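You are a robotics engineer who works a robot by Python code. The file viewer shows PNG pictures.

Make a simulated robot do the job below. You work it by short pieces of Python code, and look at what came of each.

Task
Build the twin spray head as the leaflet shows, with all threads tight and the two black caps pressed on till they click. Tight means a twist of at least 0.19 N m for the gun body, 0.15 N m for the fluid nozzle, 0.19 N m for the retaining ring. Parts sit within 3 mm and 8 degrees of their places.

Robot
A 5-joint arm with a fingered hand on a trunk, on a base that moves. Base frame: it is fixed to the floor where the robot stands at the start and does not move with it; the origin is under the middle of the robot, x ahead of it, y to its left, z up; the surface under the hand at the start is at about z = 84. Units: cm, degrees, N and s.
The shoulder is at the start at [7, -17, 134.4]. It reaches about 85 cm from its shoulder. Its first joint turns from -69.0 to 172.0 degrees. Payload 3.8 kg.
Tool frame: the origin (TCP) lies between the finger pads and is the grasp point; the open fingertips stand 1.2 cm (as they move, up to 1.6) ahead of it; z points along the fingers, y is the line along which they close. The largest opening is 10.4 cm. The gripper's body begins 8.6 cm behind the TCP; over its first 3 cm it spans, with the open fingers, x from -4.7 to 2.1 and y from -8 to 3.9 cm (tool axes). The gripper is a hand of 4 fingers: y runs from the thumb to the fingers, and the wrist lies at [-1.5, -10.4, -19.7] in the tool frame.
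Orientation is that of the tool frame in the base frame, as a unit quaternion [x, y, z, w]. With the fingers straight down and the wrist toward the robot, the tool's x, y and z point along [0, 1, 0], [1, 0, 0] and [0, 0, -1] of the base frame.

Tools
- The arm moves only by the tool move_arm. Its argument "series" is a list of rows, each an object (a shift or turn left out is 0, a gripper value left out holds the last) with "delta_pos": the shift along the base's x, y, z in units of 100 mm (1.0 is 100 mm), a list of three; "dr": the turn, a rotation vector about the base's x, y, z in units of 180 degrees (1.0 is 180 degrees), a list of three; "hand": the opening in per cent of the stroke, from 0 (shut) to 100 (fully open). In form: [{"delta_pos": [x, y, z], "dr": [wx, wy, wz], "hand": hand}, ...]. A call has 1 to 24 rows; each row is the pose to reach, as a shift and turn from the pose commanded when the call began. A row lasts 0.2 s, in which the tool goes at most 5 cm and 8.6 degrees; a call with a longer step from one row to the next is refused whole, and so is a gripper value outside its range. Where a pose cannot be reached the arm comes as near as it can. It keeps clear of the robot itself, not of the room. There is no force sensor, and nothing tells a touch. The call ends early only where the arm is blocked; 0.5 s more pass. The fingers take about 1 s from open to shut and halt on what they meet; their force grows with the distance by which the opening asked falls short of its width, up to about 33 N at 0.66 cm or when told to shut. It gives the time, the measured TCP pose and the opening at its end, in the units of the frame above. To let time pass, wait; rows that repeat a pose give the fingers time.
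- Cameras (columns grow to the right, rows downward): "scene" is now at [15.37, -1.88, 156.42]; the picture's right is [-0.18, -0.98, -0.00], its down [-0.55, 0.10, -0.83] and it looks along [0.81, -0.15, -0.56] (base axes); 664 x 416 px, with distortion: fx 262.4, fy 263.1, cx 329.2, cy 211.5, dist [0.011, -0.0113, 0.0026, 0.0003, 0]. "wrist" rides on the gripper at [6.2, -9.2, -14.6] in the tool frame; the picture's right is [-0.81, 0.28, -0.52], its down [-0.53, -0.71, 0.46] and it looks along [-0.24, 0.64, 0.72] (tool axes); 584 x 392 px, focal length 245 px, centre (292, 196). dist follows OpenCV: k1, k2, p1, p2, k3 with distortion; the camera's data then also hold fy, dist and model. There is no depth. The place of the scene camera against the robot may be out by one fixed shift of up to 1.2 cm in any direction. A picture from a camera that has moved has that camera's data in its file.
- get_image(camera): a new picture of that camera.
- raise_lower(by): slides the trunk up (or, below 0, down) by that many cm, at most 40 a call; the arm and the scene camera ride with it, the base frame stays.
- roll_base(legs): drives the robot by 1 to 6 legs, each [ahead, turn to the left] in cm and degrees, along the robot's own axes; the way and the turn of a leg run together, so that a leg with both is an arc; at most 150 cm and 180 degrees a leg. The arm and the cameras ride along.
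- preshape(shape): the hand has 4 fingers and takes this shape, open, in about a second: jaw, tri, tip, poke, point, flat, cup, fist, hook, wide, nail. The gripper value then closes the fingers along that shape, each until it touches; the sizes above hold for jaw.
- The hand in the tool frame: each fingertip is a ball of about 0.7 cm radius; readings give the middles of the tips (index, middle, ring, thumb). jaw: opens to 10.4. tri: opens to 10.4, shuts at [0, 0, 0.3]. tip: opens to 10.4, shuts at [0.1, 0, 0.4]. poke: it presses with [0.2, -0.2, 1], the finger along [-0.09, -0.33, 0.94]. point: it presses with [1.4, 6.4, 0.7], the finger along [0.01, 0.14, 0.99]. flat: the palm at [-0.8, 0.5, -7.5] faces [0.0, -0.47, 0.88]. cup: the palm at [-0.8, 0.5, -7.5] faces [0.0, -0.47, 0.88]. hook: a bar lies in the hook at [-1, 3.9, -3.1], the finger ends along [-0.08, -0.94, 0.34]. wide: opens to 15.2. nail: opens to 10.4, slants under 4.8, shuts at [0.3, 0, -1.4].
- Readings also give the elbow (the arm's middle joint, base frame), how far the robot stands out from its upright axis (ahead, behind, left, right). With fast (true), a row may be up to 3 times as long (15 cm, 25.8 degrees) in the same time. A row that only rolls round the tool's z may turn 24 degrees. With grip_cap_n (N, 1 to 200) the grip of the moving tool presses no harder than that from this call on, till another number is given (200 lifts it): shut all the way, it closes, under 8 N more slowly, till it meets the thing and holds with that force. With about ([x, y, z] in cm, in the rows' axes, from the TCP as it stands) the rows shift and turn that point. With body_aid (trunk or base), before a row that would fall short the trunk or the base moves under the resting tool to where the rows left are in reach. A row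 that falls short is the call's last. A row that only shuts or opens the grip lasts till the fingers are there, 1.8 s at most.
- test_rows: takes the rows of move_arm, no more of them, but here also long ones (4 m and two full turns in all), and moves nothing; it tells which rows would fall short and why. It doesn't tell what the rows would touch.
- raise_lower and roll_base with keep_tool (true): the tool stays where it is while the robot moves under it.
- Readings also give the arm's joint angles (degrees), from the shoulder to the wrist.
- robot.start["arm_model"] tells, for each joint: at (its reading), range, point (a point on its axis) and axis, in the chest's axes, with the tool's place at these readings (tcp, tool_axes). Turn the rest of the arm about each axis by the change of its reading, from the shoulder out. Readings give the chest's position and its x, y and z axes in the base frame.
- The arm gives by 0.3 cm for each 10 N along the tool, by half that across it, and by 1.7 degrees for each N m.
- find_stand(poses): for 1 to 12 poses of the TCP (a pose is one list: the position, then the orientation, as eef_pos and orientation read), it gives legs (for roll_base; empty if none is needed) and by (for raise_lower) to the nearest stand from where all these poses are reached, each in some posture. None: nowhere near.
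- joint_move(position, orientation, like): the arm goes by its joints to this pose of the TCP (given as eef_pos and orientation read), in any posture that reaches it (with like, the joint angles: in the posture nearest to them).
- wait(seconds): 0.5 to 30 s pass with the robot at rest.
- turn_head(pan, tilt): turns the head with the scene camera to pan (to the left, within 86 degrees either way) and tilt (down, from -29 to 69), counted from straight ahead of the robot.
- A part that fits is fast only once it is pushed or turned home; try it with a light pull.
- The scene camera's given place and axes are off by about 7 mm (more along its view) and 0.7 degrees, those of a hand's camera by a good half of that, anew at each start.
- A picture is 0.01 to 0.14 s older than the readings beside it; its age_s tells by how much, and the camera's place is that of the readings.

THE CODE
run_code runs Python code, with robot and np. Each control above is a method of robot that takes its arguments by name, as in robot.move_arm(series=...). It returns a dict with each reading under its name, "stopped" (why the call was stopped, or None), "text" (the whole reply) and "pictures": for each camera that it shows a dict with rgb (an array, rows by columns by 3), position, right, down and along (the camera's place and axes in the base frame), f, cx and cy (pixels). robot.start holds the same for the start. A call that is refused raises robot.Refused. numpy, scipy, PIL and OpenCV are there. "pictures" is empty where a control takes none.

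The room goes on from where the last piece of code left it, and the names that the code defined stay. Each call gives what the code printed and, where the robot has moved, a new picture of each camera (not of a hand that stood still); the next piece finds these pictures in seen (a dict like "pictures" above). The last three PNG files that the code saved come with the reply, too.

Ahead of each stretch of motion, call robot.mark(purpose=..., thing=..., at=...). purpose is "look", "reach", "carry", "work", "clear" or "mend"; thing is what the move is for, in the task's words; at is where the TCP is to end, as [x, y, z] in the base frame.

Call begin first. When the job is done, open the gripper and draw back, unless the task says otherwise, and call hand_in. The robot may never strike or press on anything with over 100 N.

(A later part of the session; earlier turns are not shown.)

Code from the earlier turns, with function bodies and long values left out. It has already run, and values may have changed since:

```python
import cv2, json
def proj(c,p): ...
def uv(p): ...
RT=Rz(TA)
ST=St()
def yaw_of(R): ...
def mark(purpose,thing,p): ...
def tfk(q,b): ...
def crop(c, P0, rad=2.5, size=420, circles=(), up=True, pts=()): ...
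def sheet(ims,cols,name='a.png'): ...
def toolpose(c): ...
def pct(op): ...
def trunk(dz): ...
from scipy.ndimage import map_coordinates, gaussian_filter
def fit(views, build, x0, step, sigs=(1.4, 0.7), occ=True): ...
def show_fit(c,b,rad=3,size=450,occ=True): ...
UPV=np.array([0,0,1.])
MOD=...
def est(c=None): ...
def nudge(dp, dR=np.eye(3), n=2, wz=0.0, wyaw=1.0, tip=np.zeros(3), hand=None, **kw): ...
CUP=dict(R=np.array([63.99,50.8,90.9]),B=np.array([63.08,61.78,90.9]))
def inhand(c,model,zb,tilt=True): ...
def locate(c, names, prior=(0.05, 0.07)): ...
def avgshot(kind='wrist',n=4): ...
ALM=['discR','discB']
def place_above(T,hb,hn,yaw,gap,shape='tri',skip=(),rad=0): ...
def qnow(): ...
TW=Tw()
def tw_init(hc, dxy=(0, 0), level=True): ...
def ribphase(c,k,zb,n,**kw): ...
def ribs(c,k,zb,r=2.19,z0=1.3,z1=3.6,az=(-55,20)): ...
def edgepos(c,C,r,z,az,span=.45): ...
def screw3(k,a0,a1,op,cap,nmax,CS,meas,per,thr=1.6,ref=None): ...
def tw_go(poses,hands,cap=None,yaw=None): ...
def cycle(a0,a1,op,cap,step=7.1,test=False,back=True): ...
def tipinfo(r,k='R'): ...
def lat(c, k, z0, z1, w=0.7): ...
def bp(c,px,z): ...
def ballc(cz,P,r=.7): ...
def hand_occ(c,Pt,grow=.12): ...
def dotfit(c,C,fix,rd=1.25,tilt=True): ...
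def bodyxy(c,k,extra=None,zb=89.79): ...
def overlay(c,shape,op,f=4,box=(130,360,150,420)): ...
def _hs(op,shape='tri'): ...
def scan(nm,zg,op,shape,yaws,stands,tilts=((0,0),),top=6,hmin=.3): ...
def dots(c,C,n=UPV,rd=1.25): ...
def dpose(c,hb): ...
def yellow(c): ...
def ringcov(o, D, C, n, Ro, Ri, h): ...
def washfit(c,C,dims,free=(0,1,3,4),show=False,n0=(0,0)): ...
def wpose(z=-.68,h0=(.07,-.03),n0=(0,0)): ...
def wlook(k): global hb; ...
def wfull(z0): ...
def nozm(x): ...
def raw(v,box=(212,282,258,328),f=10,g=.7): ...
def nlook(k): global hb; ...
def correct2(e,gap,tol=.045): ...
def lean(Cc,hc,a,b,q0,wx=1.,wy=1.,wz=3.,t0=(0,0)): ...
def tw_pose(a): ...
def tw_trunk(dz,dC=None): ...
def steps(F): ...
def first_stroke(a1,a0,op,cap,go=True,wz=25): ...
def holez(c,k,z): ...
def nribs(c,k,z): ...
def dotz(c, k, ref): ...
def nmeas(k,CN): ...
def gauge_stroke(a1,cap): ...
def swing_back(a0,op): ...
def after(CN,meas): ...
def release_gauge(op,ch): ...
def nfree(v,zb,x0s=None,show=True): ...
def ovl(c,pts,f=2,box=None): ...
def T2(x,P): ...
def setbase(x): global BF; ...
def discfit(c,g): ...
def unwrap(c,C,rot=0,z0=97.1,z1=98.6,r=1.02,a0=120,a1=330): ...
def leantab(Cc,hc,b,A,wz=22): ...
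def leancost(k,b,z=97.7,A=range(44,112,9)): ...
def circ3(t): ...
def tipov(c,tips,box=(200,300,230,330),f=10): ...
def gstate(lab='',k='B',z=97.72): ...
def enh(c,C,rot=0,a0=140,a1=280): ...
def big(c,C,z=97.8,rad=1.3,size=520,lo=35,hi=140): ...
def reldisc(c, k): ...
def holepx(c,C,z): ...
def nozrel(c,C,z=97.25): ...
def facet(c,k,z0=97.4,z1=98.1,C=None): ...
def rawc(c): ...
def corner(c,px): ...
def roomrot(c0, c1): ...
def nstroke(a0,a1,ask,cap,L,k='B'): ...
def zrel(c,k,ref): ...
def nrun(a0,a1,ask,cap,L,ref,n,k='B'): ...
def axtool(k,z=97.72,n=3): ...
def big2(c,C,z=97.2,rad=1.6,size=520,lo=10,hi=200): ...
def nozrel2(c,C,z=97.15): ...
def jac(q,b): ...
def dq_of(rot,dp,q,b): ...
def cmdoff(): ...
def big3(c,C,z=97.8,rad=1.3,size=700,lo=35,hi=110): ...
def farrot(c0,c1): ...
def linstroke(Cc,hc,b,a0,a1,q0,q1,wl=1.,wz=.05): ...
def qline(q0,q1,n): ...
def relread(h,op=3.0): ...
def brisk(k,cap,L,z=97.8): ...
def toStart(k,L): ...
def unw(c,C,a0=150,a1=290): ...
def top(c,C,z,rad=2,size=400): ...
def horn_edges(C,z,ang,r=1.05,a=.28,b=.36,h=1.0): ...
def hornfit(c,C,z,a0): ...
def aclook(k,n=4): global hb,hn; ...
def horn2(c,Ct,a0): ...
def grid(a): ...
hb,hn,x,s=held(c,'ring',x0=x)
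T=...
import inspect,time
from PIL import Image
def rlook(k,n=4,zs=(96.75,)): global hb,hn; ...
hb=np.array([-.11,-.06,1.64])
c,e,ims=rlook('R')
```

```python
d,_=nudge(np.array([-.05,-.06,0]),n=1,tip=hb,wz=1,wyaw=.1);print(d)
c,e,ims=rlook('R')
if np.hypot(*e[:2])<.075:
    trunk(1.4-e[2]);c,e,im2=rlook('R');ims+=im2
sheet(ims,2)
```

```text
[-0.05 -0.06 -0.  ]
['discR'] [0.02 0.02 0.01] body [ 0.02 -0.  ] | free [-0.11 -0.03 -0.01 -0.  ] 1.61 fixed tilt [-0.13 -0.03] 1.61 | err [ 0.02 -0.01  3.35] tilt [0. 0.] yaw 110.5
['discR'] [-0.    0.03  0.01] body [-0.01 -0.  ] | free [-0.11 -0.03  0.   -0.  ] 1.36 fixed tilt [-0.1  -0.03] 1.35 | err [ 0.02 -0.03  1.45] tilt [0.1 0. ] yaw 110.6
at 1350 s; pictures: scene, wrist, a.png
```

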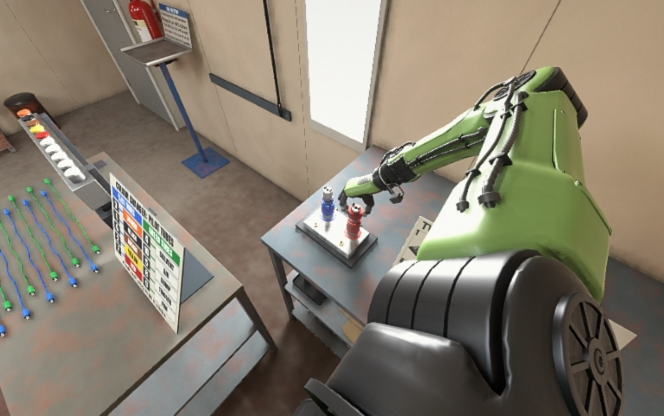

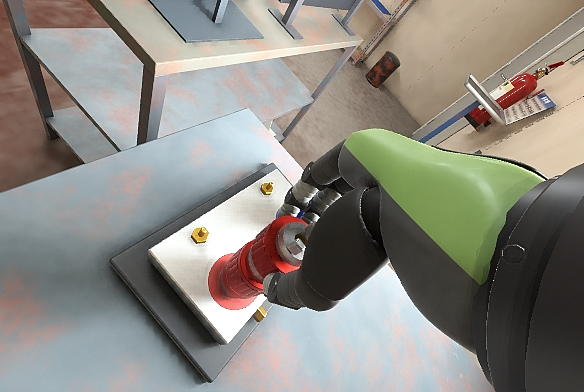

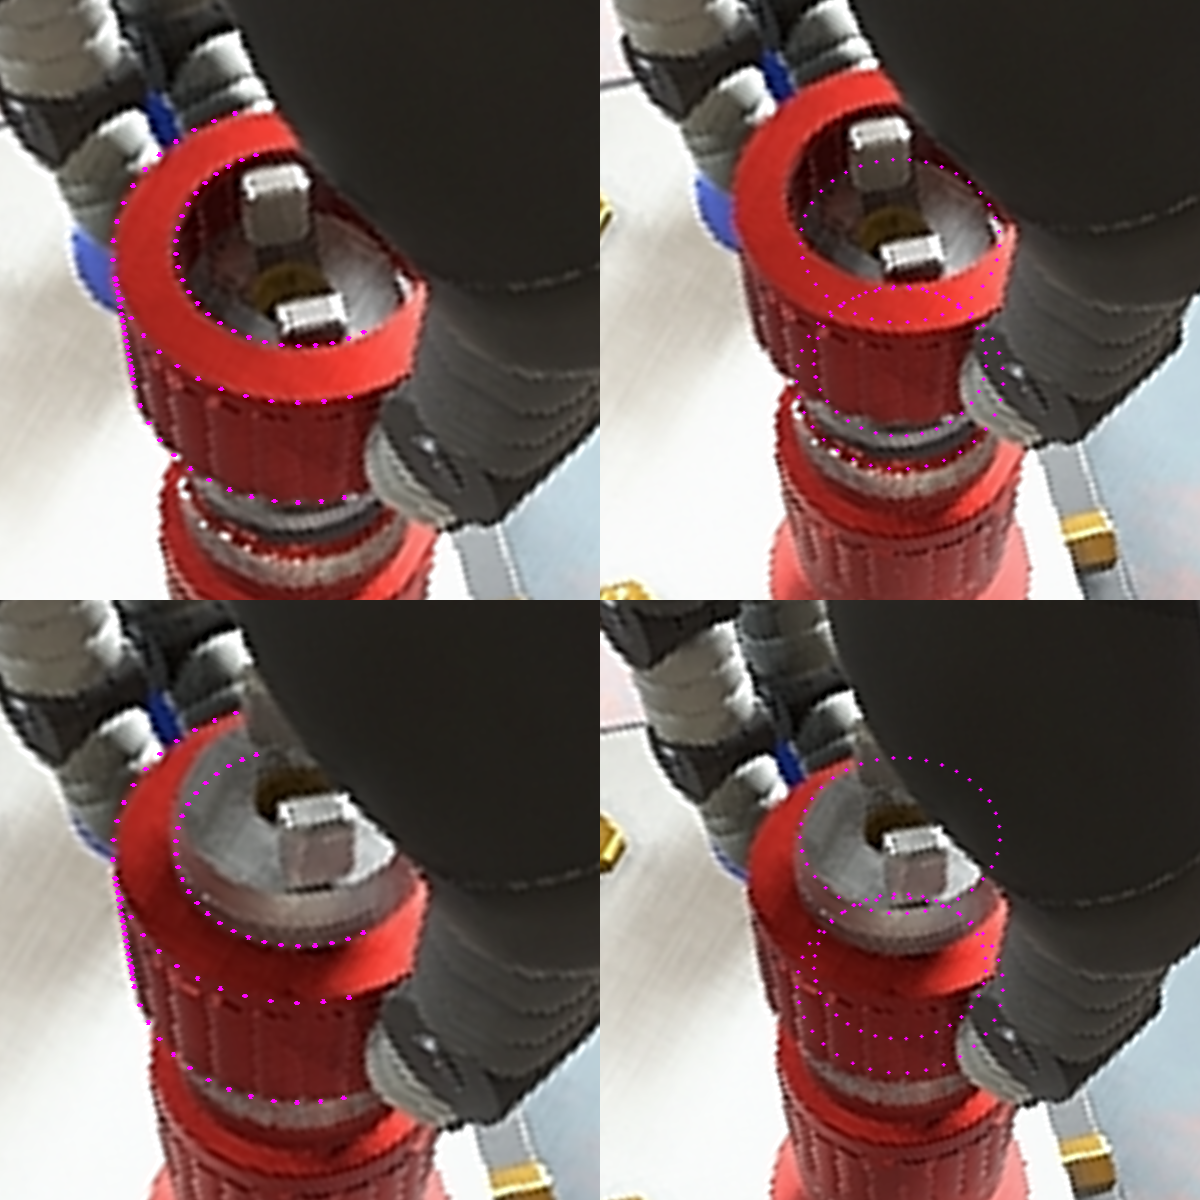

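```python
def ringz(c,k,z0):
    m=MOD['ring'];x,s=fit([c],lambda x:(*m[:2],np.r_[CUP[k][:2],x[0]],UPV),[z0],.05);p,R=toolpose(c)
    return round(x[0],3),round(s,2),'tool-z of bottom %.2f'%(R.T@(np.r_[CUP[k][:2],x[0]]-p))[2]
print(ringz(c,'R',96.95))
trunk(0.05-e[2]);c,e,ims=rlook('R');print(ringz(c,'R',95.55),ST.tips[[0,1,3]].ravel(),ST.op);sheet(ims,2)
```

```text
(np.float64(96.911), np.float64(1.35), 'tool-z of bottom 1.68')
['discR'] [0.01 0.03 0.01] body [ 0.02 -0.02] | free [-0.11  0.03 -0.01 -0.01] 1.20 fixed tilt [-0.12  0.01] 1.18 | err [0.04 0.08 0.14] tilt [ 0.1 -0.1] yaw 110.5
(np.float64(95.802), np.float64(1.14), 'tool-z of bottom 1.48') [ 0.9   2.36  0.35 -1.01  2.49  0.33 -0.09 -2.95  0.26] 3.68
at 1350 s; pictures: scene, wrist, a.png
```

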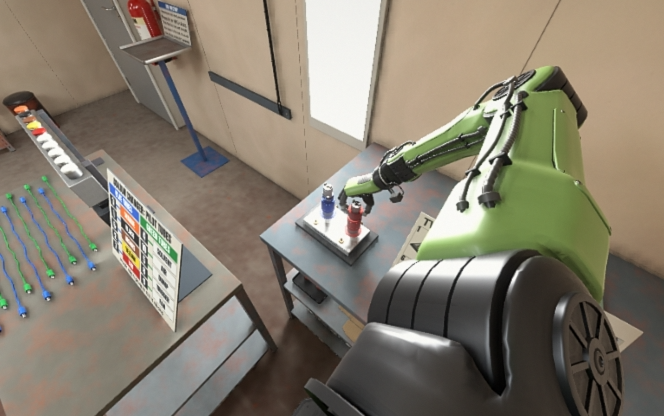

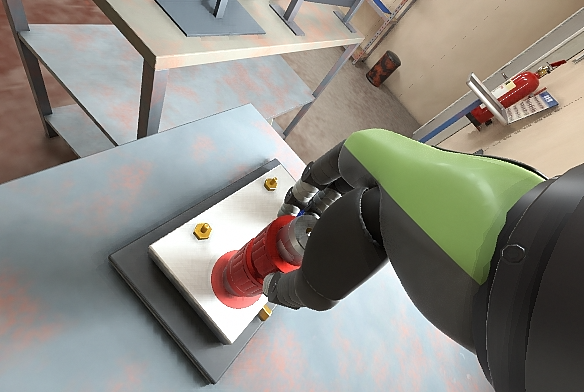

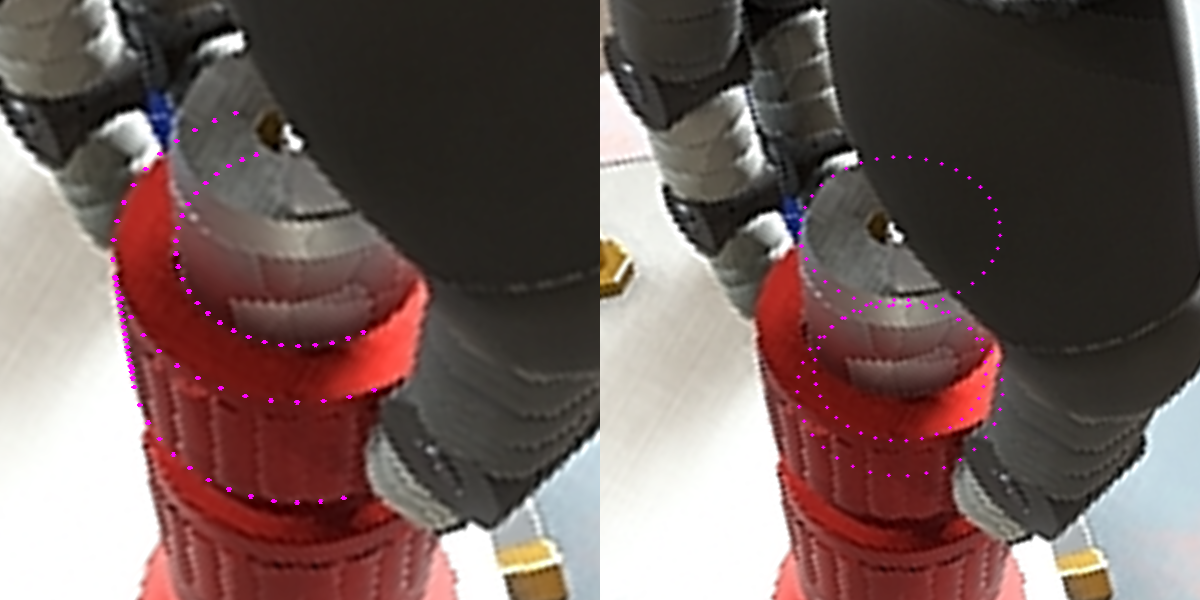

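```python
np.set_printoptions(linewidth=200,suppress=True)
TW.wz=13;tw_init(np.array([-.1,0.,.4]));print(TW.C,TW.b,TW.yaw)
A=np.arange(114,38,-7.)
for dz in (0,.5,1.,1.5):
    t=leantab(TW.C,TW.hc,TW.b+[0,0,0,dz],A,13);print(dz);print(t[:,:4].T.round(2))
```

```text
[65.24 48.21 96.8 ] [ 13.15  10.96  91.18 140.47] 110.50841345947427
0
[[114.   107.   100.    93.    86.    79.    72.    65.    58.    51.    44.  ]
 [  0.03   0.03   0.27   0.77   1.56  -0.95  -2.18  -3.23  -4.1   -4.69  -4.9 ]
 [ -1.68   1.53   4.78   8.02  11.18 -14.18 -11.15  -7.84  -4.2   -0.21   4.05]
 [  0.05  -0.04  -0.14  -0.26  -0.39  -0.53  -0.46  -0.42  -0.4   -0.38  -0.36]]
0.5
[[114.   107.   100.    93.    86.    79.    72.    65.    58.    51.    44.  ]
 [  0.01  -0.02   0.17   0.62   1.33  -0.42  -1.38  -2.15  -2.77  -3.26  -3.53]
 [ -3.82  -0.72   2.39   5.42   8.23 -10.79  -8.27  -5.45  -2.42   0.9    4.54]
 [  0.12   0.02  -0.08  -0.21  -0.36  -0.52  -0.41  -0.34  -0.3   -0.28  -0.26]]
1.0
[[114.   107.   100.    93.    86.    79.    72.    65.    58.    51.    44.  ]
 [ -0.12  -0.19  -0.02   0.38   1.     0.25  -0.55  -1.01  -1.35  -1.84  -2.33]
 [ -6.11  -3.11  -0.2    2.5    4.65  -5.89  -4.83  -2.77  -0.73   1.5    4.46]
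 [  0.22   0.12   0.01  -0.12  -0.3   -0.5   -0.32  -0.22  -0.16  -0.15  -0.17]]
1.5
[[114.   107.   100.    93.    86.    79.    72.    65.    58.    51.    44.  ]
 [ -0.49  -0.6   -0.47  -0.12   0.39   0.5    0.02   0.01   0.18  -0.65  -0.9 ]
 [ -8.47  -5.56  -2.82  -0.47   0.92  -0.6   -1.1    0.03  -0.05   1.08   5.34]
 [  0.35   0.25   0.15   0.03  -0.11  -0.22  -0.11   0.     0.02  -0.05   0.02]]
at 1350 s; pictures: none, as the robot has not moved
```

```python
a,g,im=ribs(c,'R',95.75,r=2.22,z0=.4,z1=1.9);print(ribphase(c,'R',95.75,24,r=2.22,z0=.4,z1=1.9));Image.fromarray(im).save('c1.png')
first_stroke(100,100,6.2,7,go=False,wz=13)
```

```text
(np.float64(6.5), np.float64(0.044))
[[ 0.17  0.74]
 [ 1.62  3.13]
 [-0.2  -0.42]] largest step 5.5
at 1350 s; pictures: c1.png
```

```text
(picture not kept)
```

```python
mark('work','red retaining ring',np.r_[CUP['R'][:2],97.2])
first_stroke(101,101,6.2,7,go=False,wz=27)
CS=[c]
assert first_stroke(101,101,6.2,7,wz=27)
tw_trunk(1.5,0.)
c=avgshot('wrist',3);r=locate(c,ALM);print(r[0],r[1].round(2),ringz(c,'R',95.75),ribphase(c,'R',95.75,24,r=2.22,z0=.4,z1=1.9),ST.op)
p,R=toolpose(c);print('axis in tool',(R.T@(np.r_[CUP['R'][:2],96.9]-p)).round(2), 'cmd',(TW.cur[1].T@(TW.C-TW.cur[0])).round(2))
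sheet([crop(c,np.r_[CUP['R'][:2],97.5],4.5,600,[(np.r_[T[:2],95.75],2.24),(np.r_[T[:2],98.15],2.24)]),top(c,CUP['R'],101.,2.5,600)],2)
```

```text
[[ 0.17  0.76]
 [ 2.08  4.21]
 [-0.06 -0.12]] largest step 5.2
['discR', 'discB'] [ 0.09 -0.03 -0.   -0.03 -0.05 -0.1 ] (np.float64(95.752), np.float64(1.12), 'tool-z of bottom 2.77') (np.float64(14.9), np.float64(0.047)) 6.33
axis in tool [-0.24  0.03  1.63] cmd [-0.2   0.01  1.78]
at 1353 s; pictures: scene, wrist, a.png
```

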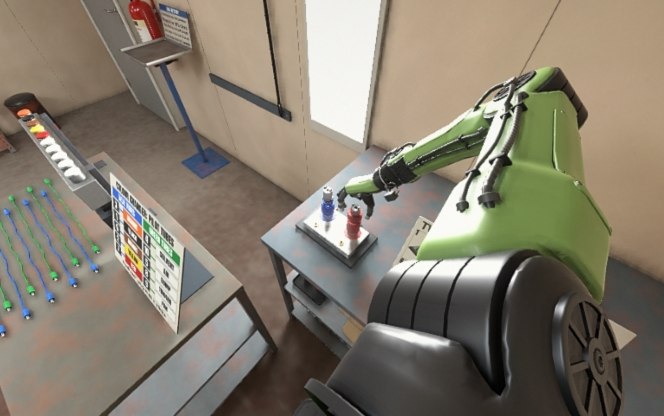

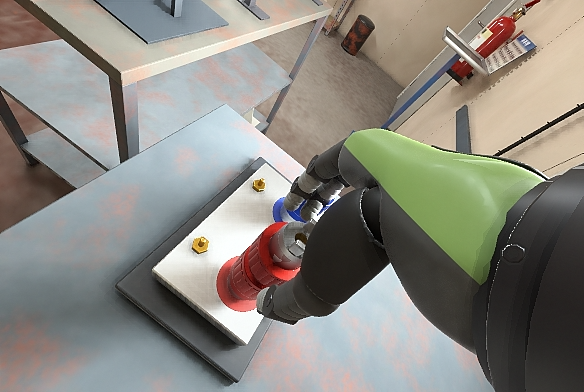

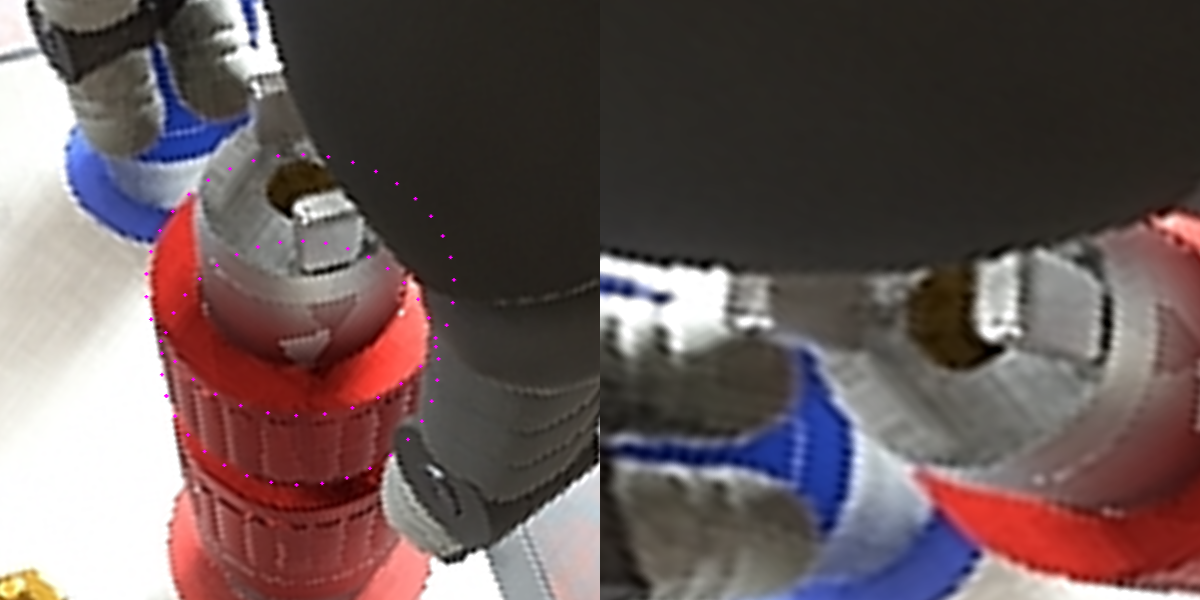

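```python
def to_stroke(a0,op,n=2):
    q0_=qnow();q1=tw_pose(a0)[1];F=[tfk(q0_+(q1-q0_)*s,TW.b) for s in np.linspace(0,1,n+1)[1:]]
    print('step %.1f'%steps([TW.cur]+F),'axis',[(R.T@(TW.C-p)).round(2).tolist() for p,R in F]);assert steps([TW.cur]+F)<8.5
    return tw_go(F,[pct(op)]*n,None,a0)
TW.wz=13
assert to_stroke(110,6.0,2)
def measring(k):
    def f(c):
        z=ringz(c,k,RZ[0])[0];RZ[0]=z;p,am=ribphase(c,k,z,24,r=2.22,z0=.4,z1=1.9);return p,am,z
    return f
RZ=[95.75]
c=avgshot('wrist',3);r=locate(c,ALM);print(r[0],r[1].round(2),measring('R')(c));CS=[c]
print(cycle(110,44,6.0,8,test=True))
screw3('R',110,44,6.0,8,2,CS,measring('R'),15)
c=CS[-1];sheet([crop(CS[0],np.r_[CUP['R'][:2],97.5],4.5,600),crop(c,np.r_[CUP['R'][:2],97.5],4.5,600)],2)
```

```text
step 7.2 axis [[-0.14, 0.07, 1.15], [-0.07, 0.0, 0.69]]
['discR'] [-0.04 -0.01 -0.02 -0.01  0.03  0.01] (np.float64(0.2), np.float64(0.037), np.float64(95.767))
(24, 'every row is in reach')
1 1361.0 turn mod 15: 5.4 [0.034, 95.804] [-0.04 -0.02 -0.04  0.19 -0.15 -0.04] 0.7
2 1368.1 turn mod 15: 2.9 [0.03, 95.841] [ 0.1   0.13 -0.11  0.04 -0.08 -0.32] 8.98
at 1368 s; pictures: scene, wrist, a.png
```

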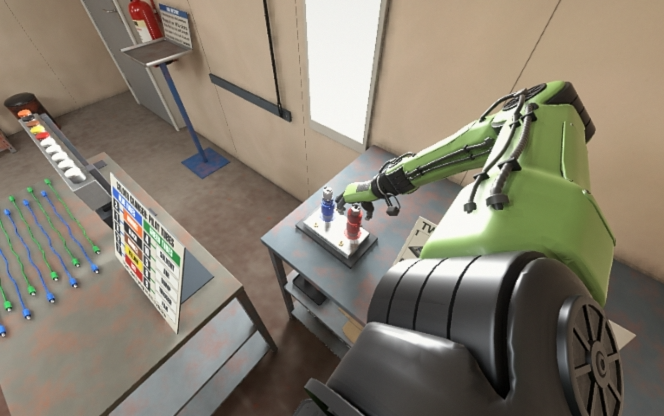

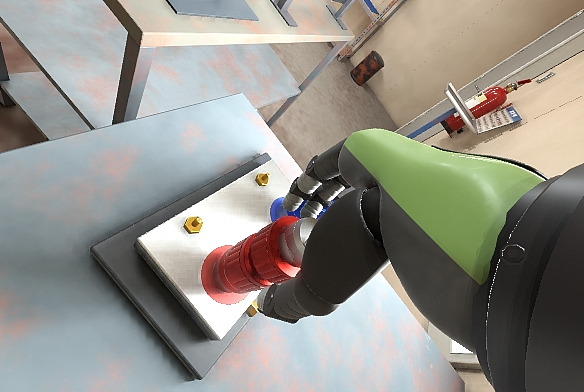

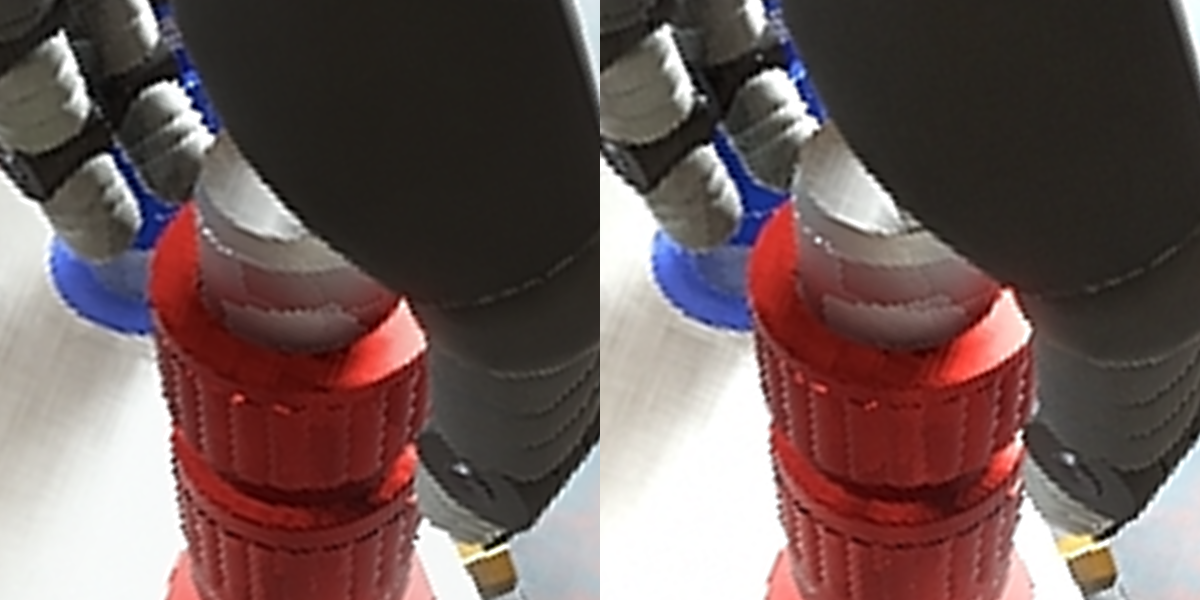

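```python
c=avgshot('wrist',8);r=locate(c,ALM);print(r[0],r[1].round(2),measring('R')(c))
def unroll(c,k,r,z0,z1,az=(-70,50),sc=60):
    o=uv(c['position']);C=CUP[k][:2];a0=np.degrees(np.arctan2(o[1]-C[1],o[0]-C[0]));a=a0+np.arange(az[0],az[1],.4)
    A,Z_=np.meshgrid(np.radians(a),np.arange(z1,z0,-1/sc));Pt=np.stack([C[0]+r*np.cos(A),C[1]+r*np.sin(A),Z_],-1).reshape(-1,3)
    m=proj(c,Pt@RT.T).astype(np.float32);return cv2.remap(c['rgb'],m[:,0].reshape(A.shape),m[:,1].reshape(A.shape),cv2.INTER_CUBIC)
ims=[]
for cc in (CS[0],c):
    im=unroll(cc,'R',2.22,92,99,sc=100)
    for z in (94.5,95.75,98.15): im[int((99-z)*100),::6]=(0,255,255)
    ims.append(im)
sheet(ims,2)
s=avgshot('scene',6);Image.fromarray(s['rgb'][185:265,300:400]).resize((1000,800),Image.BICUBIC).save('c1.png')
```

```text
['discR'] [ 0.08  0.01  0.02  0.01 -0.05 -0.01] (np.float64(6.8), np.float64(0.029), np.float64(95.796))
at 1368 s; pictures: a.png, c1.png
```

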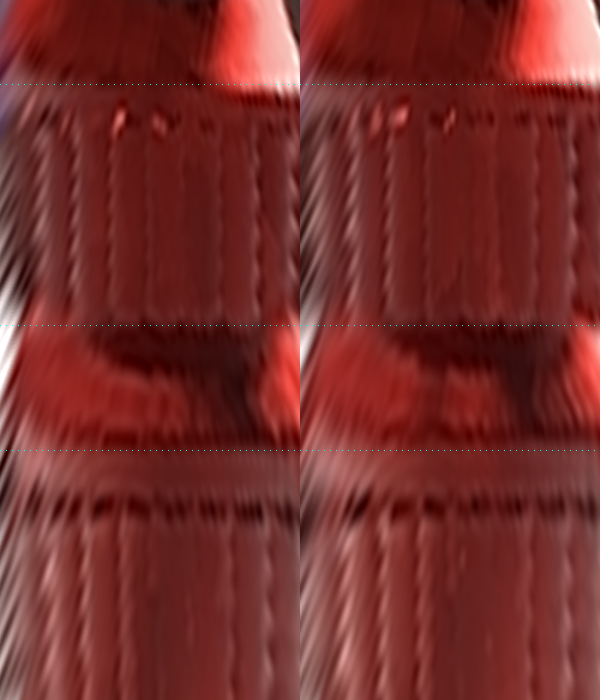

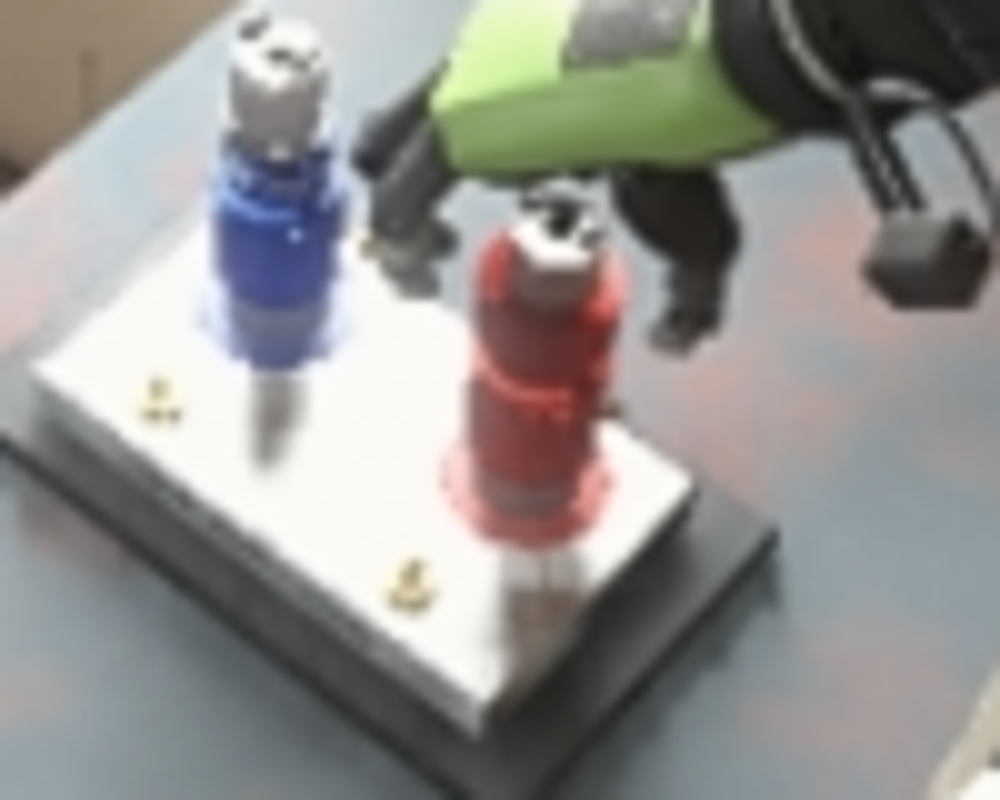

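```python
def hornov(c,k,a=88.25,size=600,rad=2.2,z=100.12):
    im=top(c,CUP[k],z,rad,size).copy();s=size/2/rad;d=np.array([np.cos(np.radians(a)),np.sin(np.radians(a))]);n=np.array([-d[1],d[0]])
    for sg in (-1,1):
        for u_,v_ in [(1.025+i*.245,j*.35) for i in (-1,1) for j in (-1,0,1)]:
            P=sg*u_*d+v_*n;cv2.circle(im,(int(size/2-P[1]*s),int(size/2-P[0]*s)),2,(255,0,255),-1)
    for t in np.radians(np.arange(0,360,10)): cv2.circle(im,(int(size/2-1.39*np.sin(t)*s),int(size/2-1.39*np.cos(t)*s)),1,(0,255,255),-1)
    return im
sheet([hornov(CS[0],'R'),hornov(c,'R')],2)
def relz(c,k,ref):
    def prof(c,z0,z1):
        im=unroll(c,k,2.2,z0,z1,az=(-50,15),sc=100).astype(float).sum(2).mean(1);im=np.log(im);return gaussian_filter(im,3,order=1,mode='nearest')
    def sh(z0,z1,g,sp):
        a=prof(ref,z0,z1);b=prof(c,z0+g-sp,z1+g+sp);a=a-a.mean();cc=np.array([np.corrcoef(a,b[i:i+len(a)])[0,1] for i in range(len(b)-len(a))]);i=int(cc.argmax());return g+sp-i/100,cc[i]
    b,cb=sh(93.6,94.2,0,.2);r,cr=sh(97.45,98.05,RZ2[0],.2);RZ2[0]=round(r,2);return round(r-b,3),round(cr,2),round(cb,2)
RZ2=[0.];print([relz(x,'R',CS[0]) for x in CS[1:]+[c]])
```

```text
[(-0.04, np.float64(0.51), np.float64(1.0)), (-0.01, np.float64(0.78), np.float64(1.0)), (0.05, np.float64(0.81), np.float64(1.0))]
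at 1368 s; pictures: a.png
```

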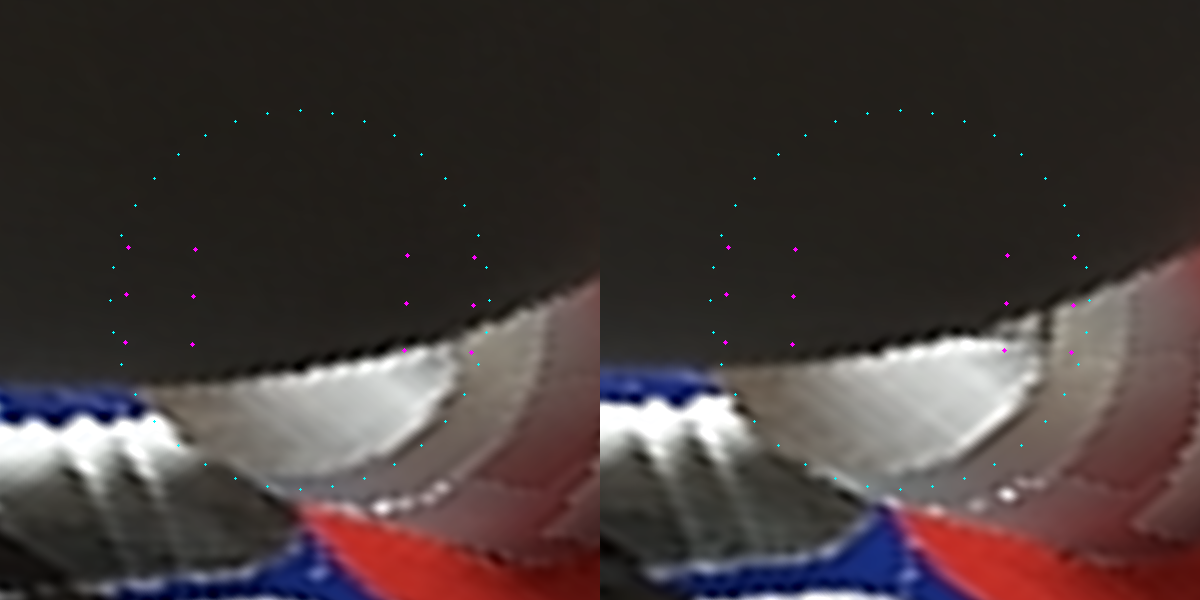

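```python
def ringgap(c,k,z):
    C=CUP[k][:2];t=edgepos(c,C,2.2,z+2.33,(24,42),.3)+z+2.33;b=edgepos(c,C,2.22,z,(-68,-48),.3)+z
    im=unroll(c,k,2.2,93.6,94.2,az=(-50,30),sc=100).astype(float).sum(2).mean(1);d=94.2-int(gaussian_filter(im,3).argmin())/100
    return np.array([t-d,b-d,d]).round(2)
def screw4(k,a0,a1,op,cap,nmax,thr=1.2):
    ph=measring(k)(CS[-1])[0]
    for i in range(nmax):
        if not cycle(a0,a1,op,cap): break
        time.sleep(.45);c=avgshot('wrist',3);r=locate(c,ALM);CS.append(c);m=measring(k)(c);d=(ph-m[0]+7.5)%15-7.5;ph=m[0]
        print(len(CS)-1,ST.r['time_s'],'turn mod 15: %.1f'%d,m[1],m[2],ringgap(c,k,m[2]),'body',ribphase(c,k,89.79,24)[0],r[1][:3].round(2))
        if abs(d)<thr: break
print(ringgap(CS[0],'R',95.77),ringgap(c,'R',95.77));CS[-1]=c
screw4('R',110,44,6.0,8,4)
c=CS[-1];ims=[]
for cc in (CS[0],c):
    im=unroll(cc,'R',2.22,93,99,sc=100)
    for z in (94.5,95.75,98.15): im[int((99-z)*100),::6]=(0,255,255)
    ims.append(im)
sheet([np.hstack(ims),hornov(c,'R')],2)
```

```text
[ 4.19  2.05 93.88] [ 4.24  1.65 93.9 ]
3 1375.1 turn mod 15: 4.8 0.03 95.737 [ 4.2   2.08 93.88] body 3.2 [0.01 0.14 0.02]
4 1382.0 turn mod 15: 3.5 0.04 95.677 [ 4.13  1.97 93.88] body 3.6 [0.08 0.05 0.03]
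5 1389.1 turn mod 15: 5.3 0.038 95.673 [ 4.09  1.92 93.91] body 3.8 [-0.03 -0.06 -0.02]
6 1396.2 turn mod 15: 5.6 0.034 95.695 [ 4.11  1.74 93.93] body 3.7 [0.05 0.03 0.02]
at 1396 s; pictures: scene, wrist, a.png
```

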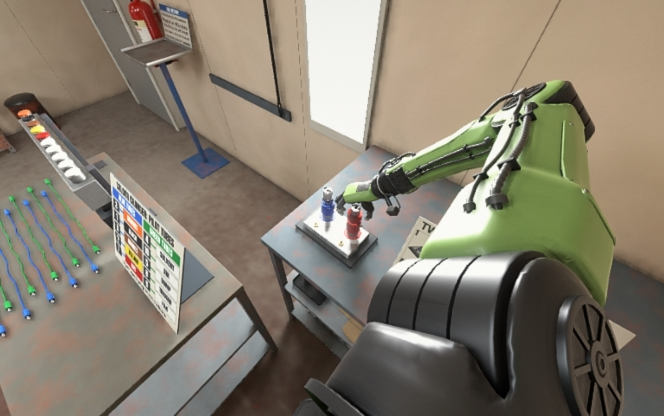

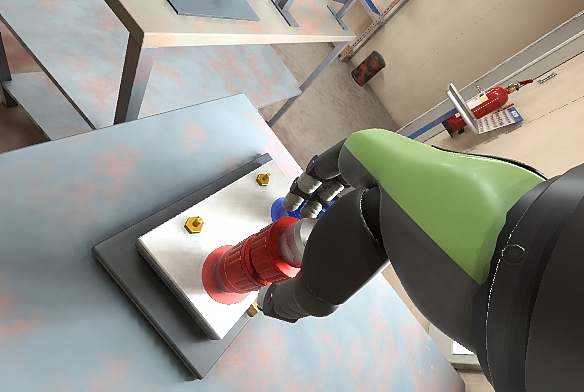

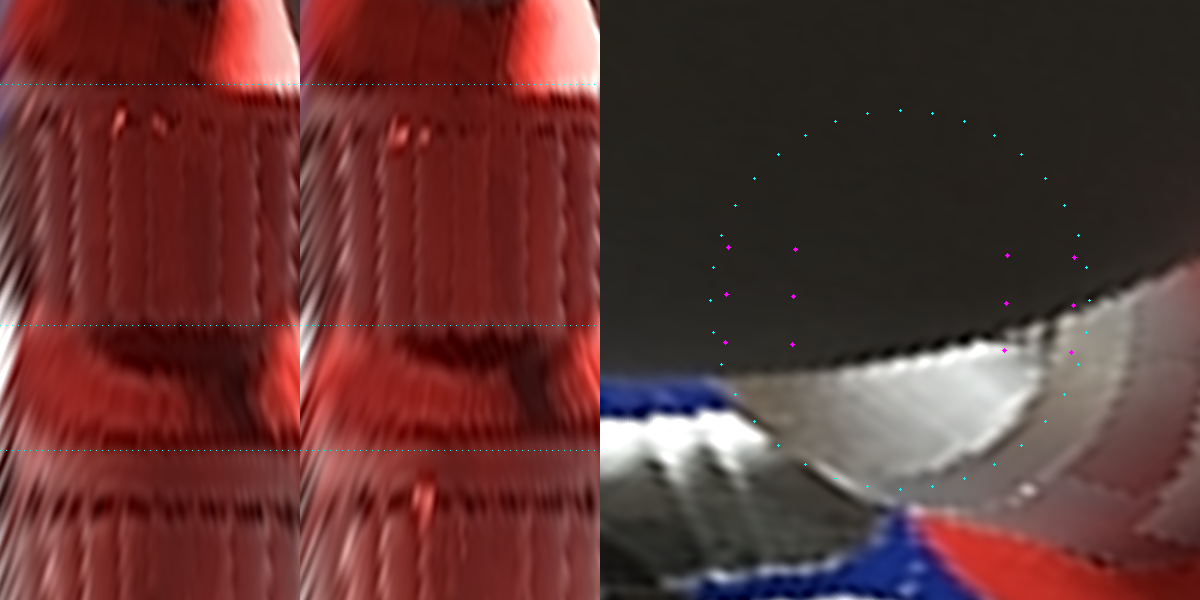

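```python
screw4('R',110,44,6.0,8,9)
def ringview(k):
    c=CS[-1];ims=[]
    for cc in (CS[0],c):
        im=unroll(cc,k,2.22,93,99,sc=100)
        for z in (94.5,95.75,98.15): im[int((99-z)*100),::6]=(0,255,255)
        ims.append(im)
    sheet([np.hstack(ims),hornov(c,k)],2)
ringview('R')
```

```text
7 1403.2 turn mod 15: 1.7 0.037 95.61 [ 4.05  1.94 93.88] body 3.2 [ 0.02 -0.04 -0.  ]
8 1410.3 turn mod 15: 4.4 0.037 95.624 [ 4.02  1.73 93.92] body 3.3 [ 0.04 -0.01  0.01]
9 1417.7 turn mod 15: 3.0 0.035 95.569 [ 3.99  1.84 93.89] body 3.7 [0.01 0.03 0.01]
10 1425.0 turn mod 15: 3.6 0.033 95.518 [ 3.94  1.43 93.91] body 3.7 [-0.02  0.04  0.01]
11 1432.1 turn mod 15: 5.7 0.039 95.573 [ 3.99  1.69 93.93] body 3.2 [0.16 0.02 0.03]
12 1439.1 turn mod 15: 3.2 0.042 95.558 [ 3.86  1.79 93.99] body 5.5 [-0.03 -0.01 -0.01]
13 1446.2 turn mod 15: 6.4 0.039 95.497 [ 3.86  1.74 93.93] body 3.4 [ 0.03 -0.04 -0.  ]
14 1453.0 turn mod 15: 4.0 0.037 95.46 [ 3.91  1.64 93.91] body 3.4 [-0.14 -0.03 -0.03]
15 1459.7 turn mod 15: 2.1 0.04 95.378 [ 3.79  1.26 93.9 ] body 3.8 [0.   0.01 0.01]
at 1460 s; pictures: scene, wrist, a.png
```

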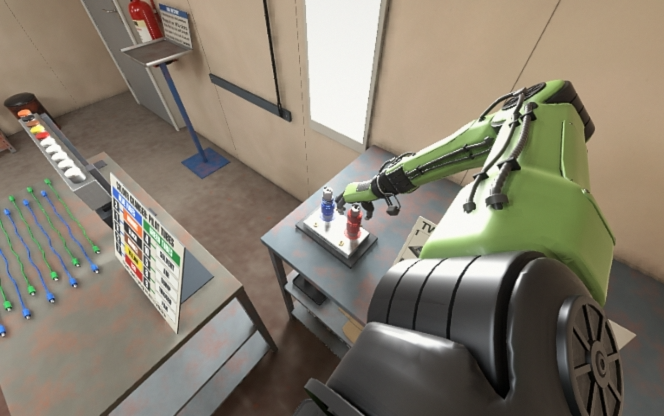

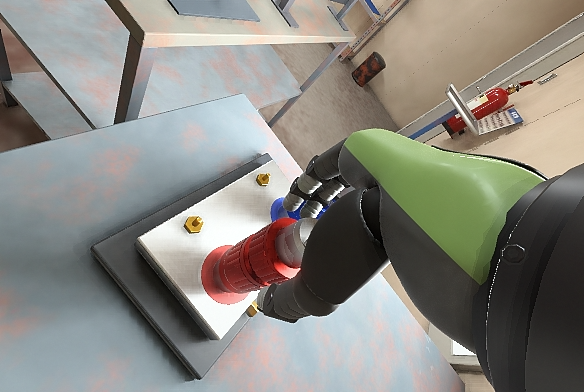

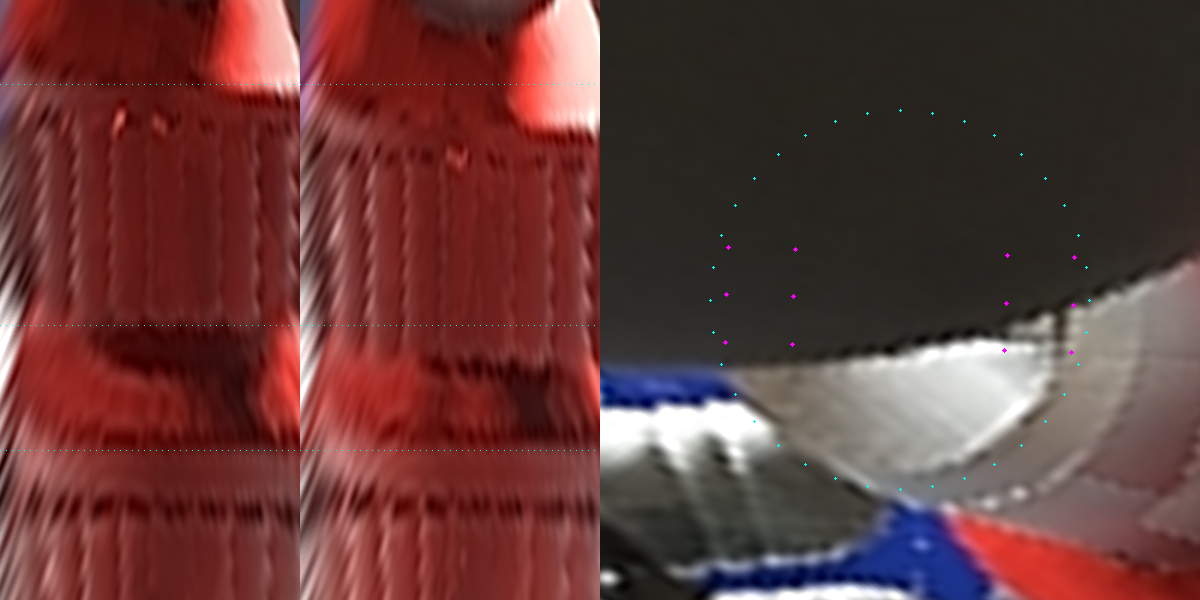

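```python
screw4('R',110,44,6.0,8,7);ringview('R')
```

```text
16 1466.9 turn mod 15: 5.4 0.041 95.348 [ 3.83  1.43 93.86] body 3.8 [-0.06  0.01 -0.01]
17 1474.2 turn mod 15: 4.4 0.041 95.348 [ 3.75  1.67 93.9 ] body 3.4 [0.06 0.   0.02]
18 1480.8 turn mod 15: 2.3 0.037 95.395 [ 3.79  1.67 93.92] body 3.4 [-0.06 -0.01 -0.02]
19 1487.9 turn mod 15: 0.0 0.038 95.414 [ 3.81  1.59 93.93] body 3.6 [0.11 0.02 0.02]
at 1488 s; pictures: scene, wrist, a.png
```

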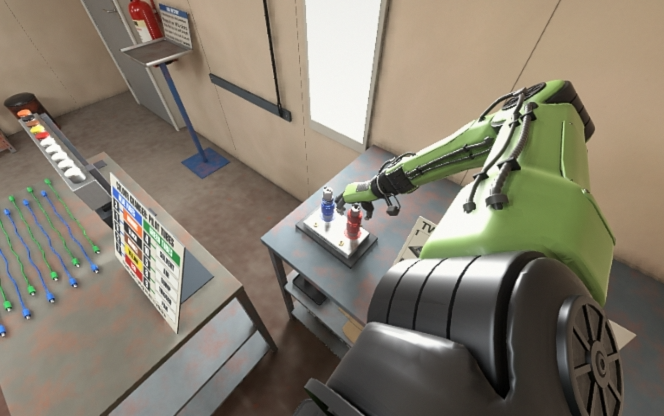

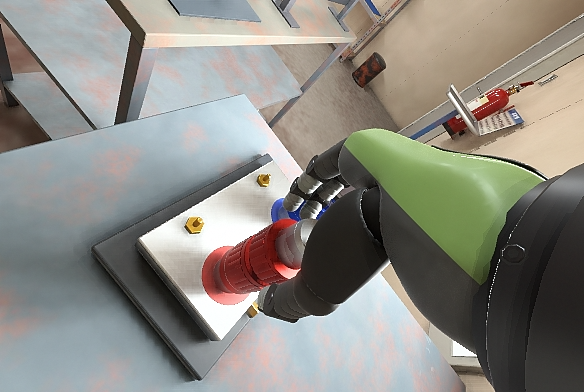

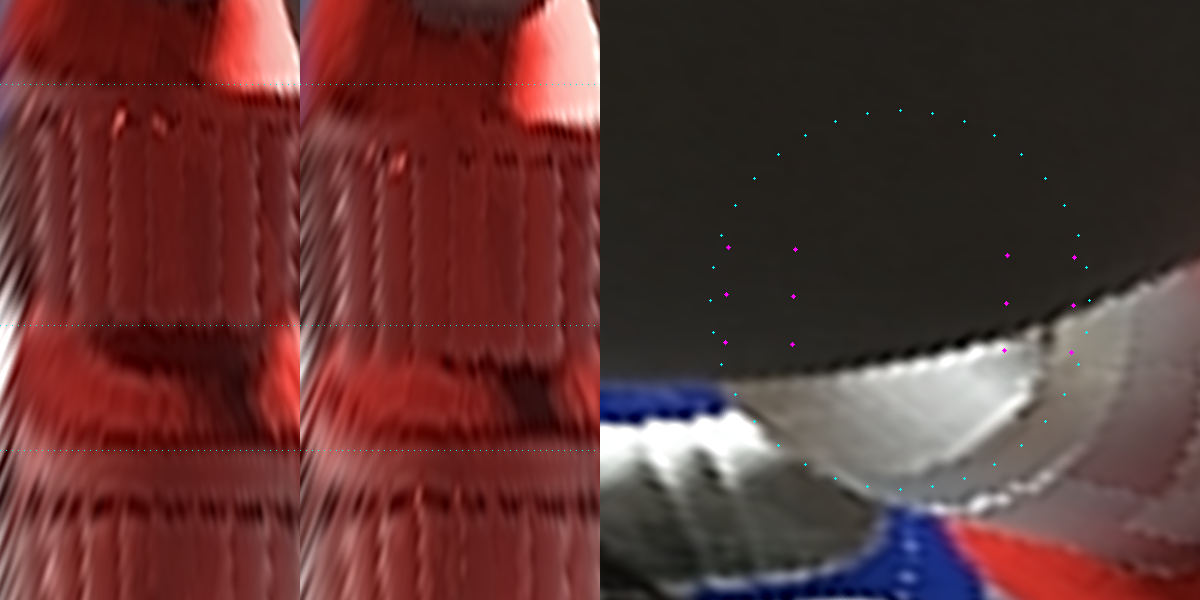

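```python
c=CS[-1];p,R=toolpose(c);print('axis in tool',(R.T@(np.r_[CUP['R'][:2],96.6]-p)).round(2),'cmd',(TW.cur[1].T@(TW.C-TW.cur[0])).round(2))
ph0=measring('R')(c)
g,h=gauge_stroke(88,14)
print(ST.tips[[0,1,3]].round(2).tolist(),circ3(ST.tips[[0,1,3]]))
h=avgshot('wrist',16);r=locate(h,ALM);print(ph0,measring('R')(h),r[1].round(2))
sheet([crop(h,np.r_[CUP['R'][:2],97.5],4.5,600),hornov(h,'R')],2)
```

```text
axis in tool [-0.11 -0.05  0.88] cmd [-0.07  0.    0.69]
give [-0.    0.06  0.7 ] shift [-0.33 -0.08  0.13] op 3.55 tips x [ 0.85 -0.89 -0.42] q5 -0.5
[[0.85, 2.03, 0.38], [-0.89, 2.54, 0.45], [-0.42, -2.95, 0.37]] (array([-0.75, -0.21]), np.float64(2.76), array([ 54.,  93., -83.]))
(np.float64(1.4), np.float64(0.038), np.float64(95.414)) (np.float64(11.1), np.float64(0.053), np.float64(95.416)) [-0.   -0.04 -0.03 -0.04  0.01 -0.05]
at 1491 s; pictures: scene, wrist, a.png
```

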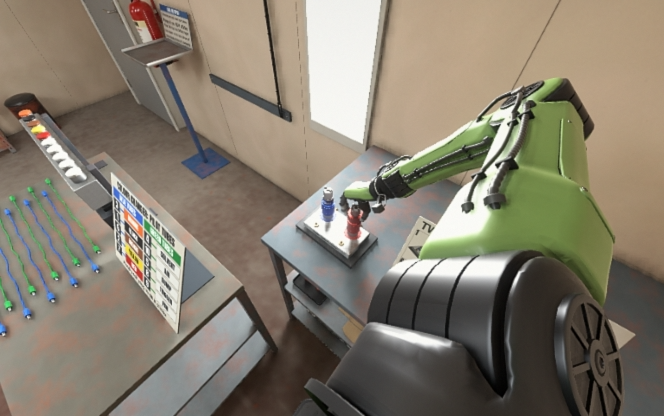

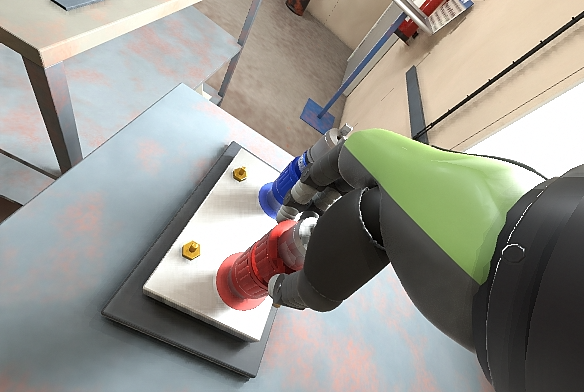

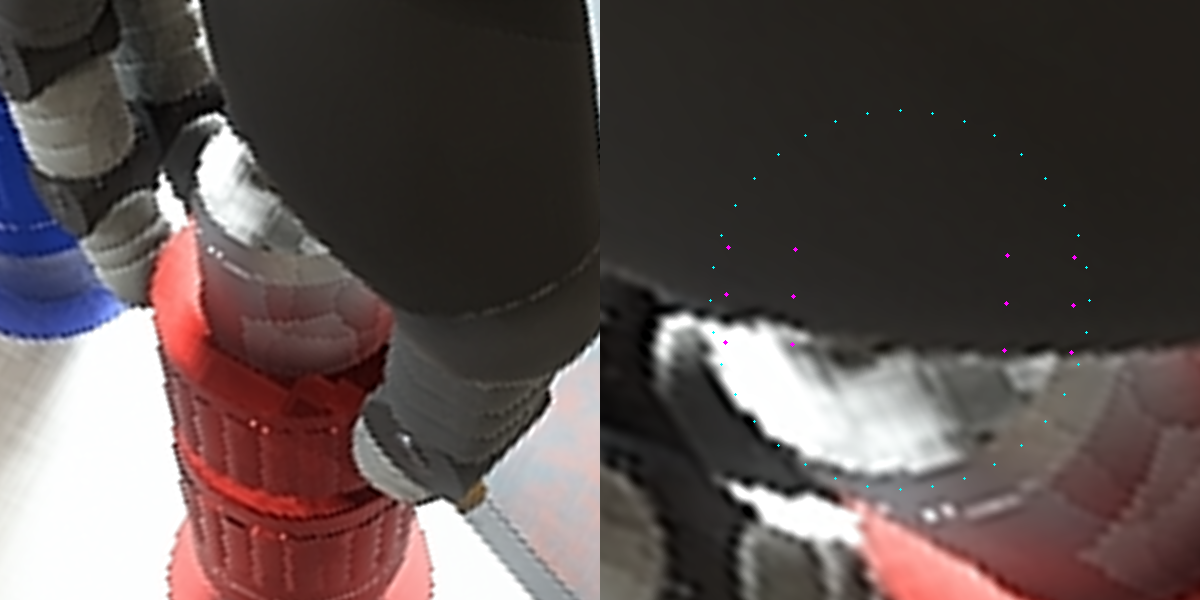

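```python
cO=relread(h,6.0);print(measring('R')(cO),ribphase(cO,'R',89.79,24),ribphase(h,'R',89.79,24))
sheet([crop(cO,np.r_[CUP['R'][:2],97.5],4.5,600),hornov(cO,'R')],2)
```

```text
spring-back read [0.1  0.13 0.58] dq [ 0.2  0.1  0.   0.6 -0.3] pic (array([0.16, 0.11, 0.63]), array([-0.31,  0.11,  0.23]), 0.32) far (array([0.23, 0.16, 0.67]), 80, 0.44)
(np.float64(10.2), np.float64(0.048), np.float64(95.345)) (np.float64(3.8), np.float64(0.046)) (np.float64(3.7), np.float64(0.046))
at 1492 s; pictures: scene, wrist, a.png
```

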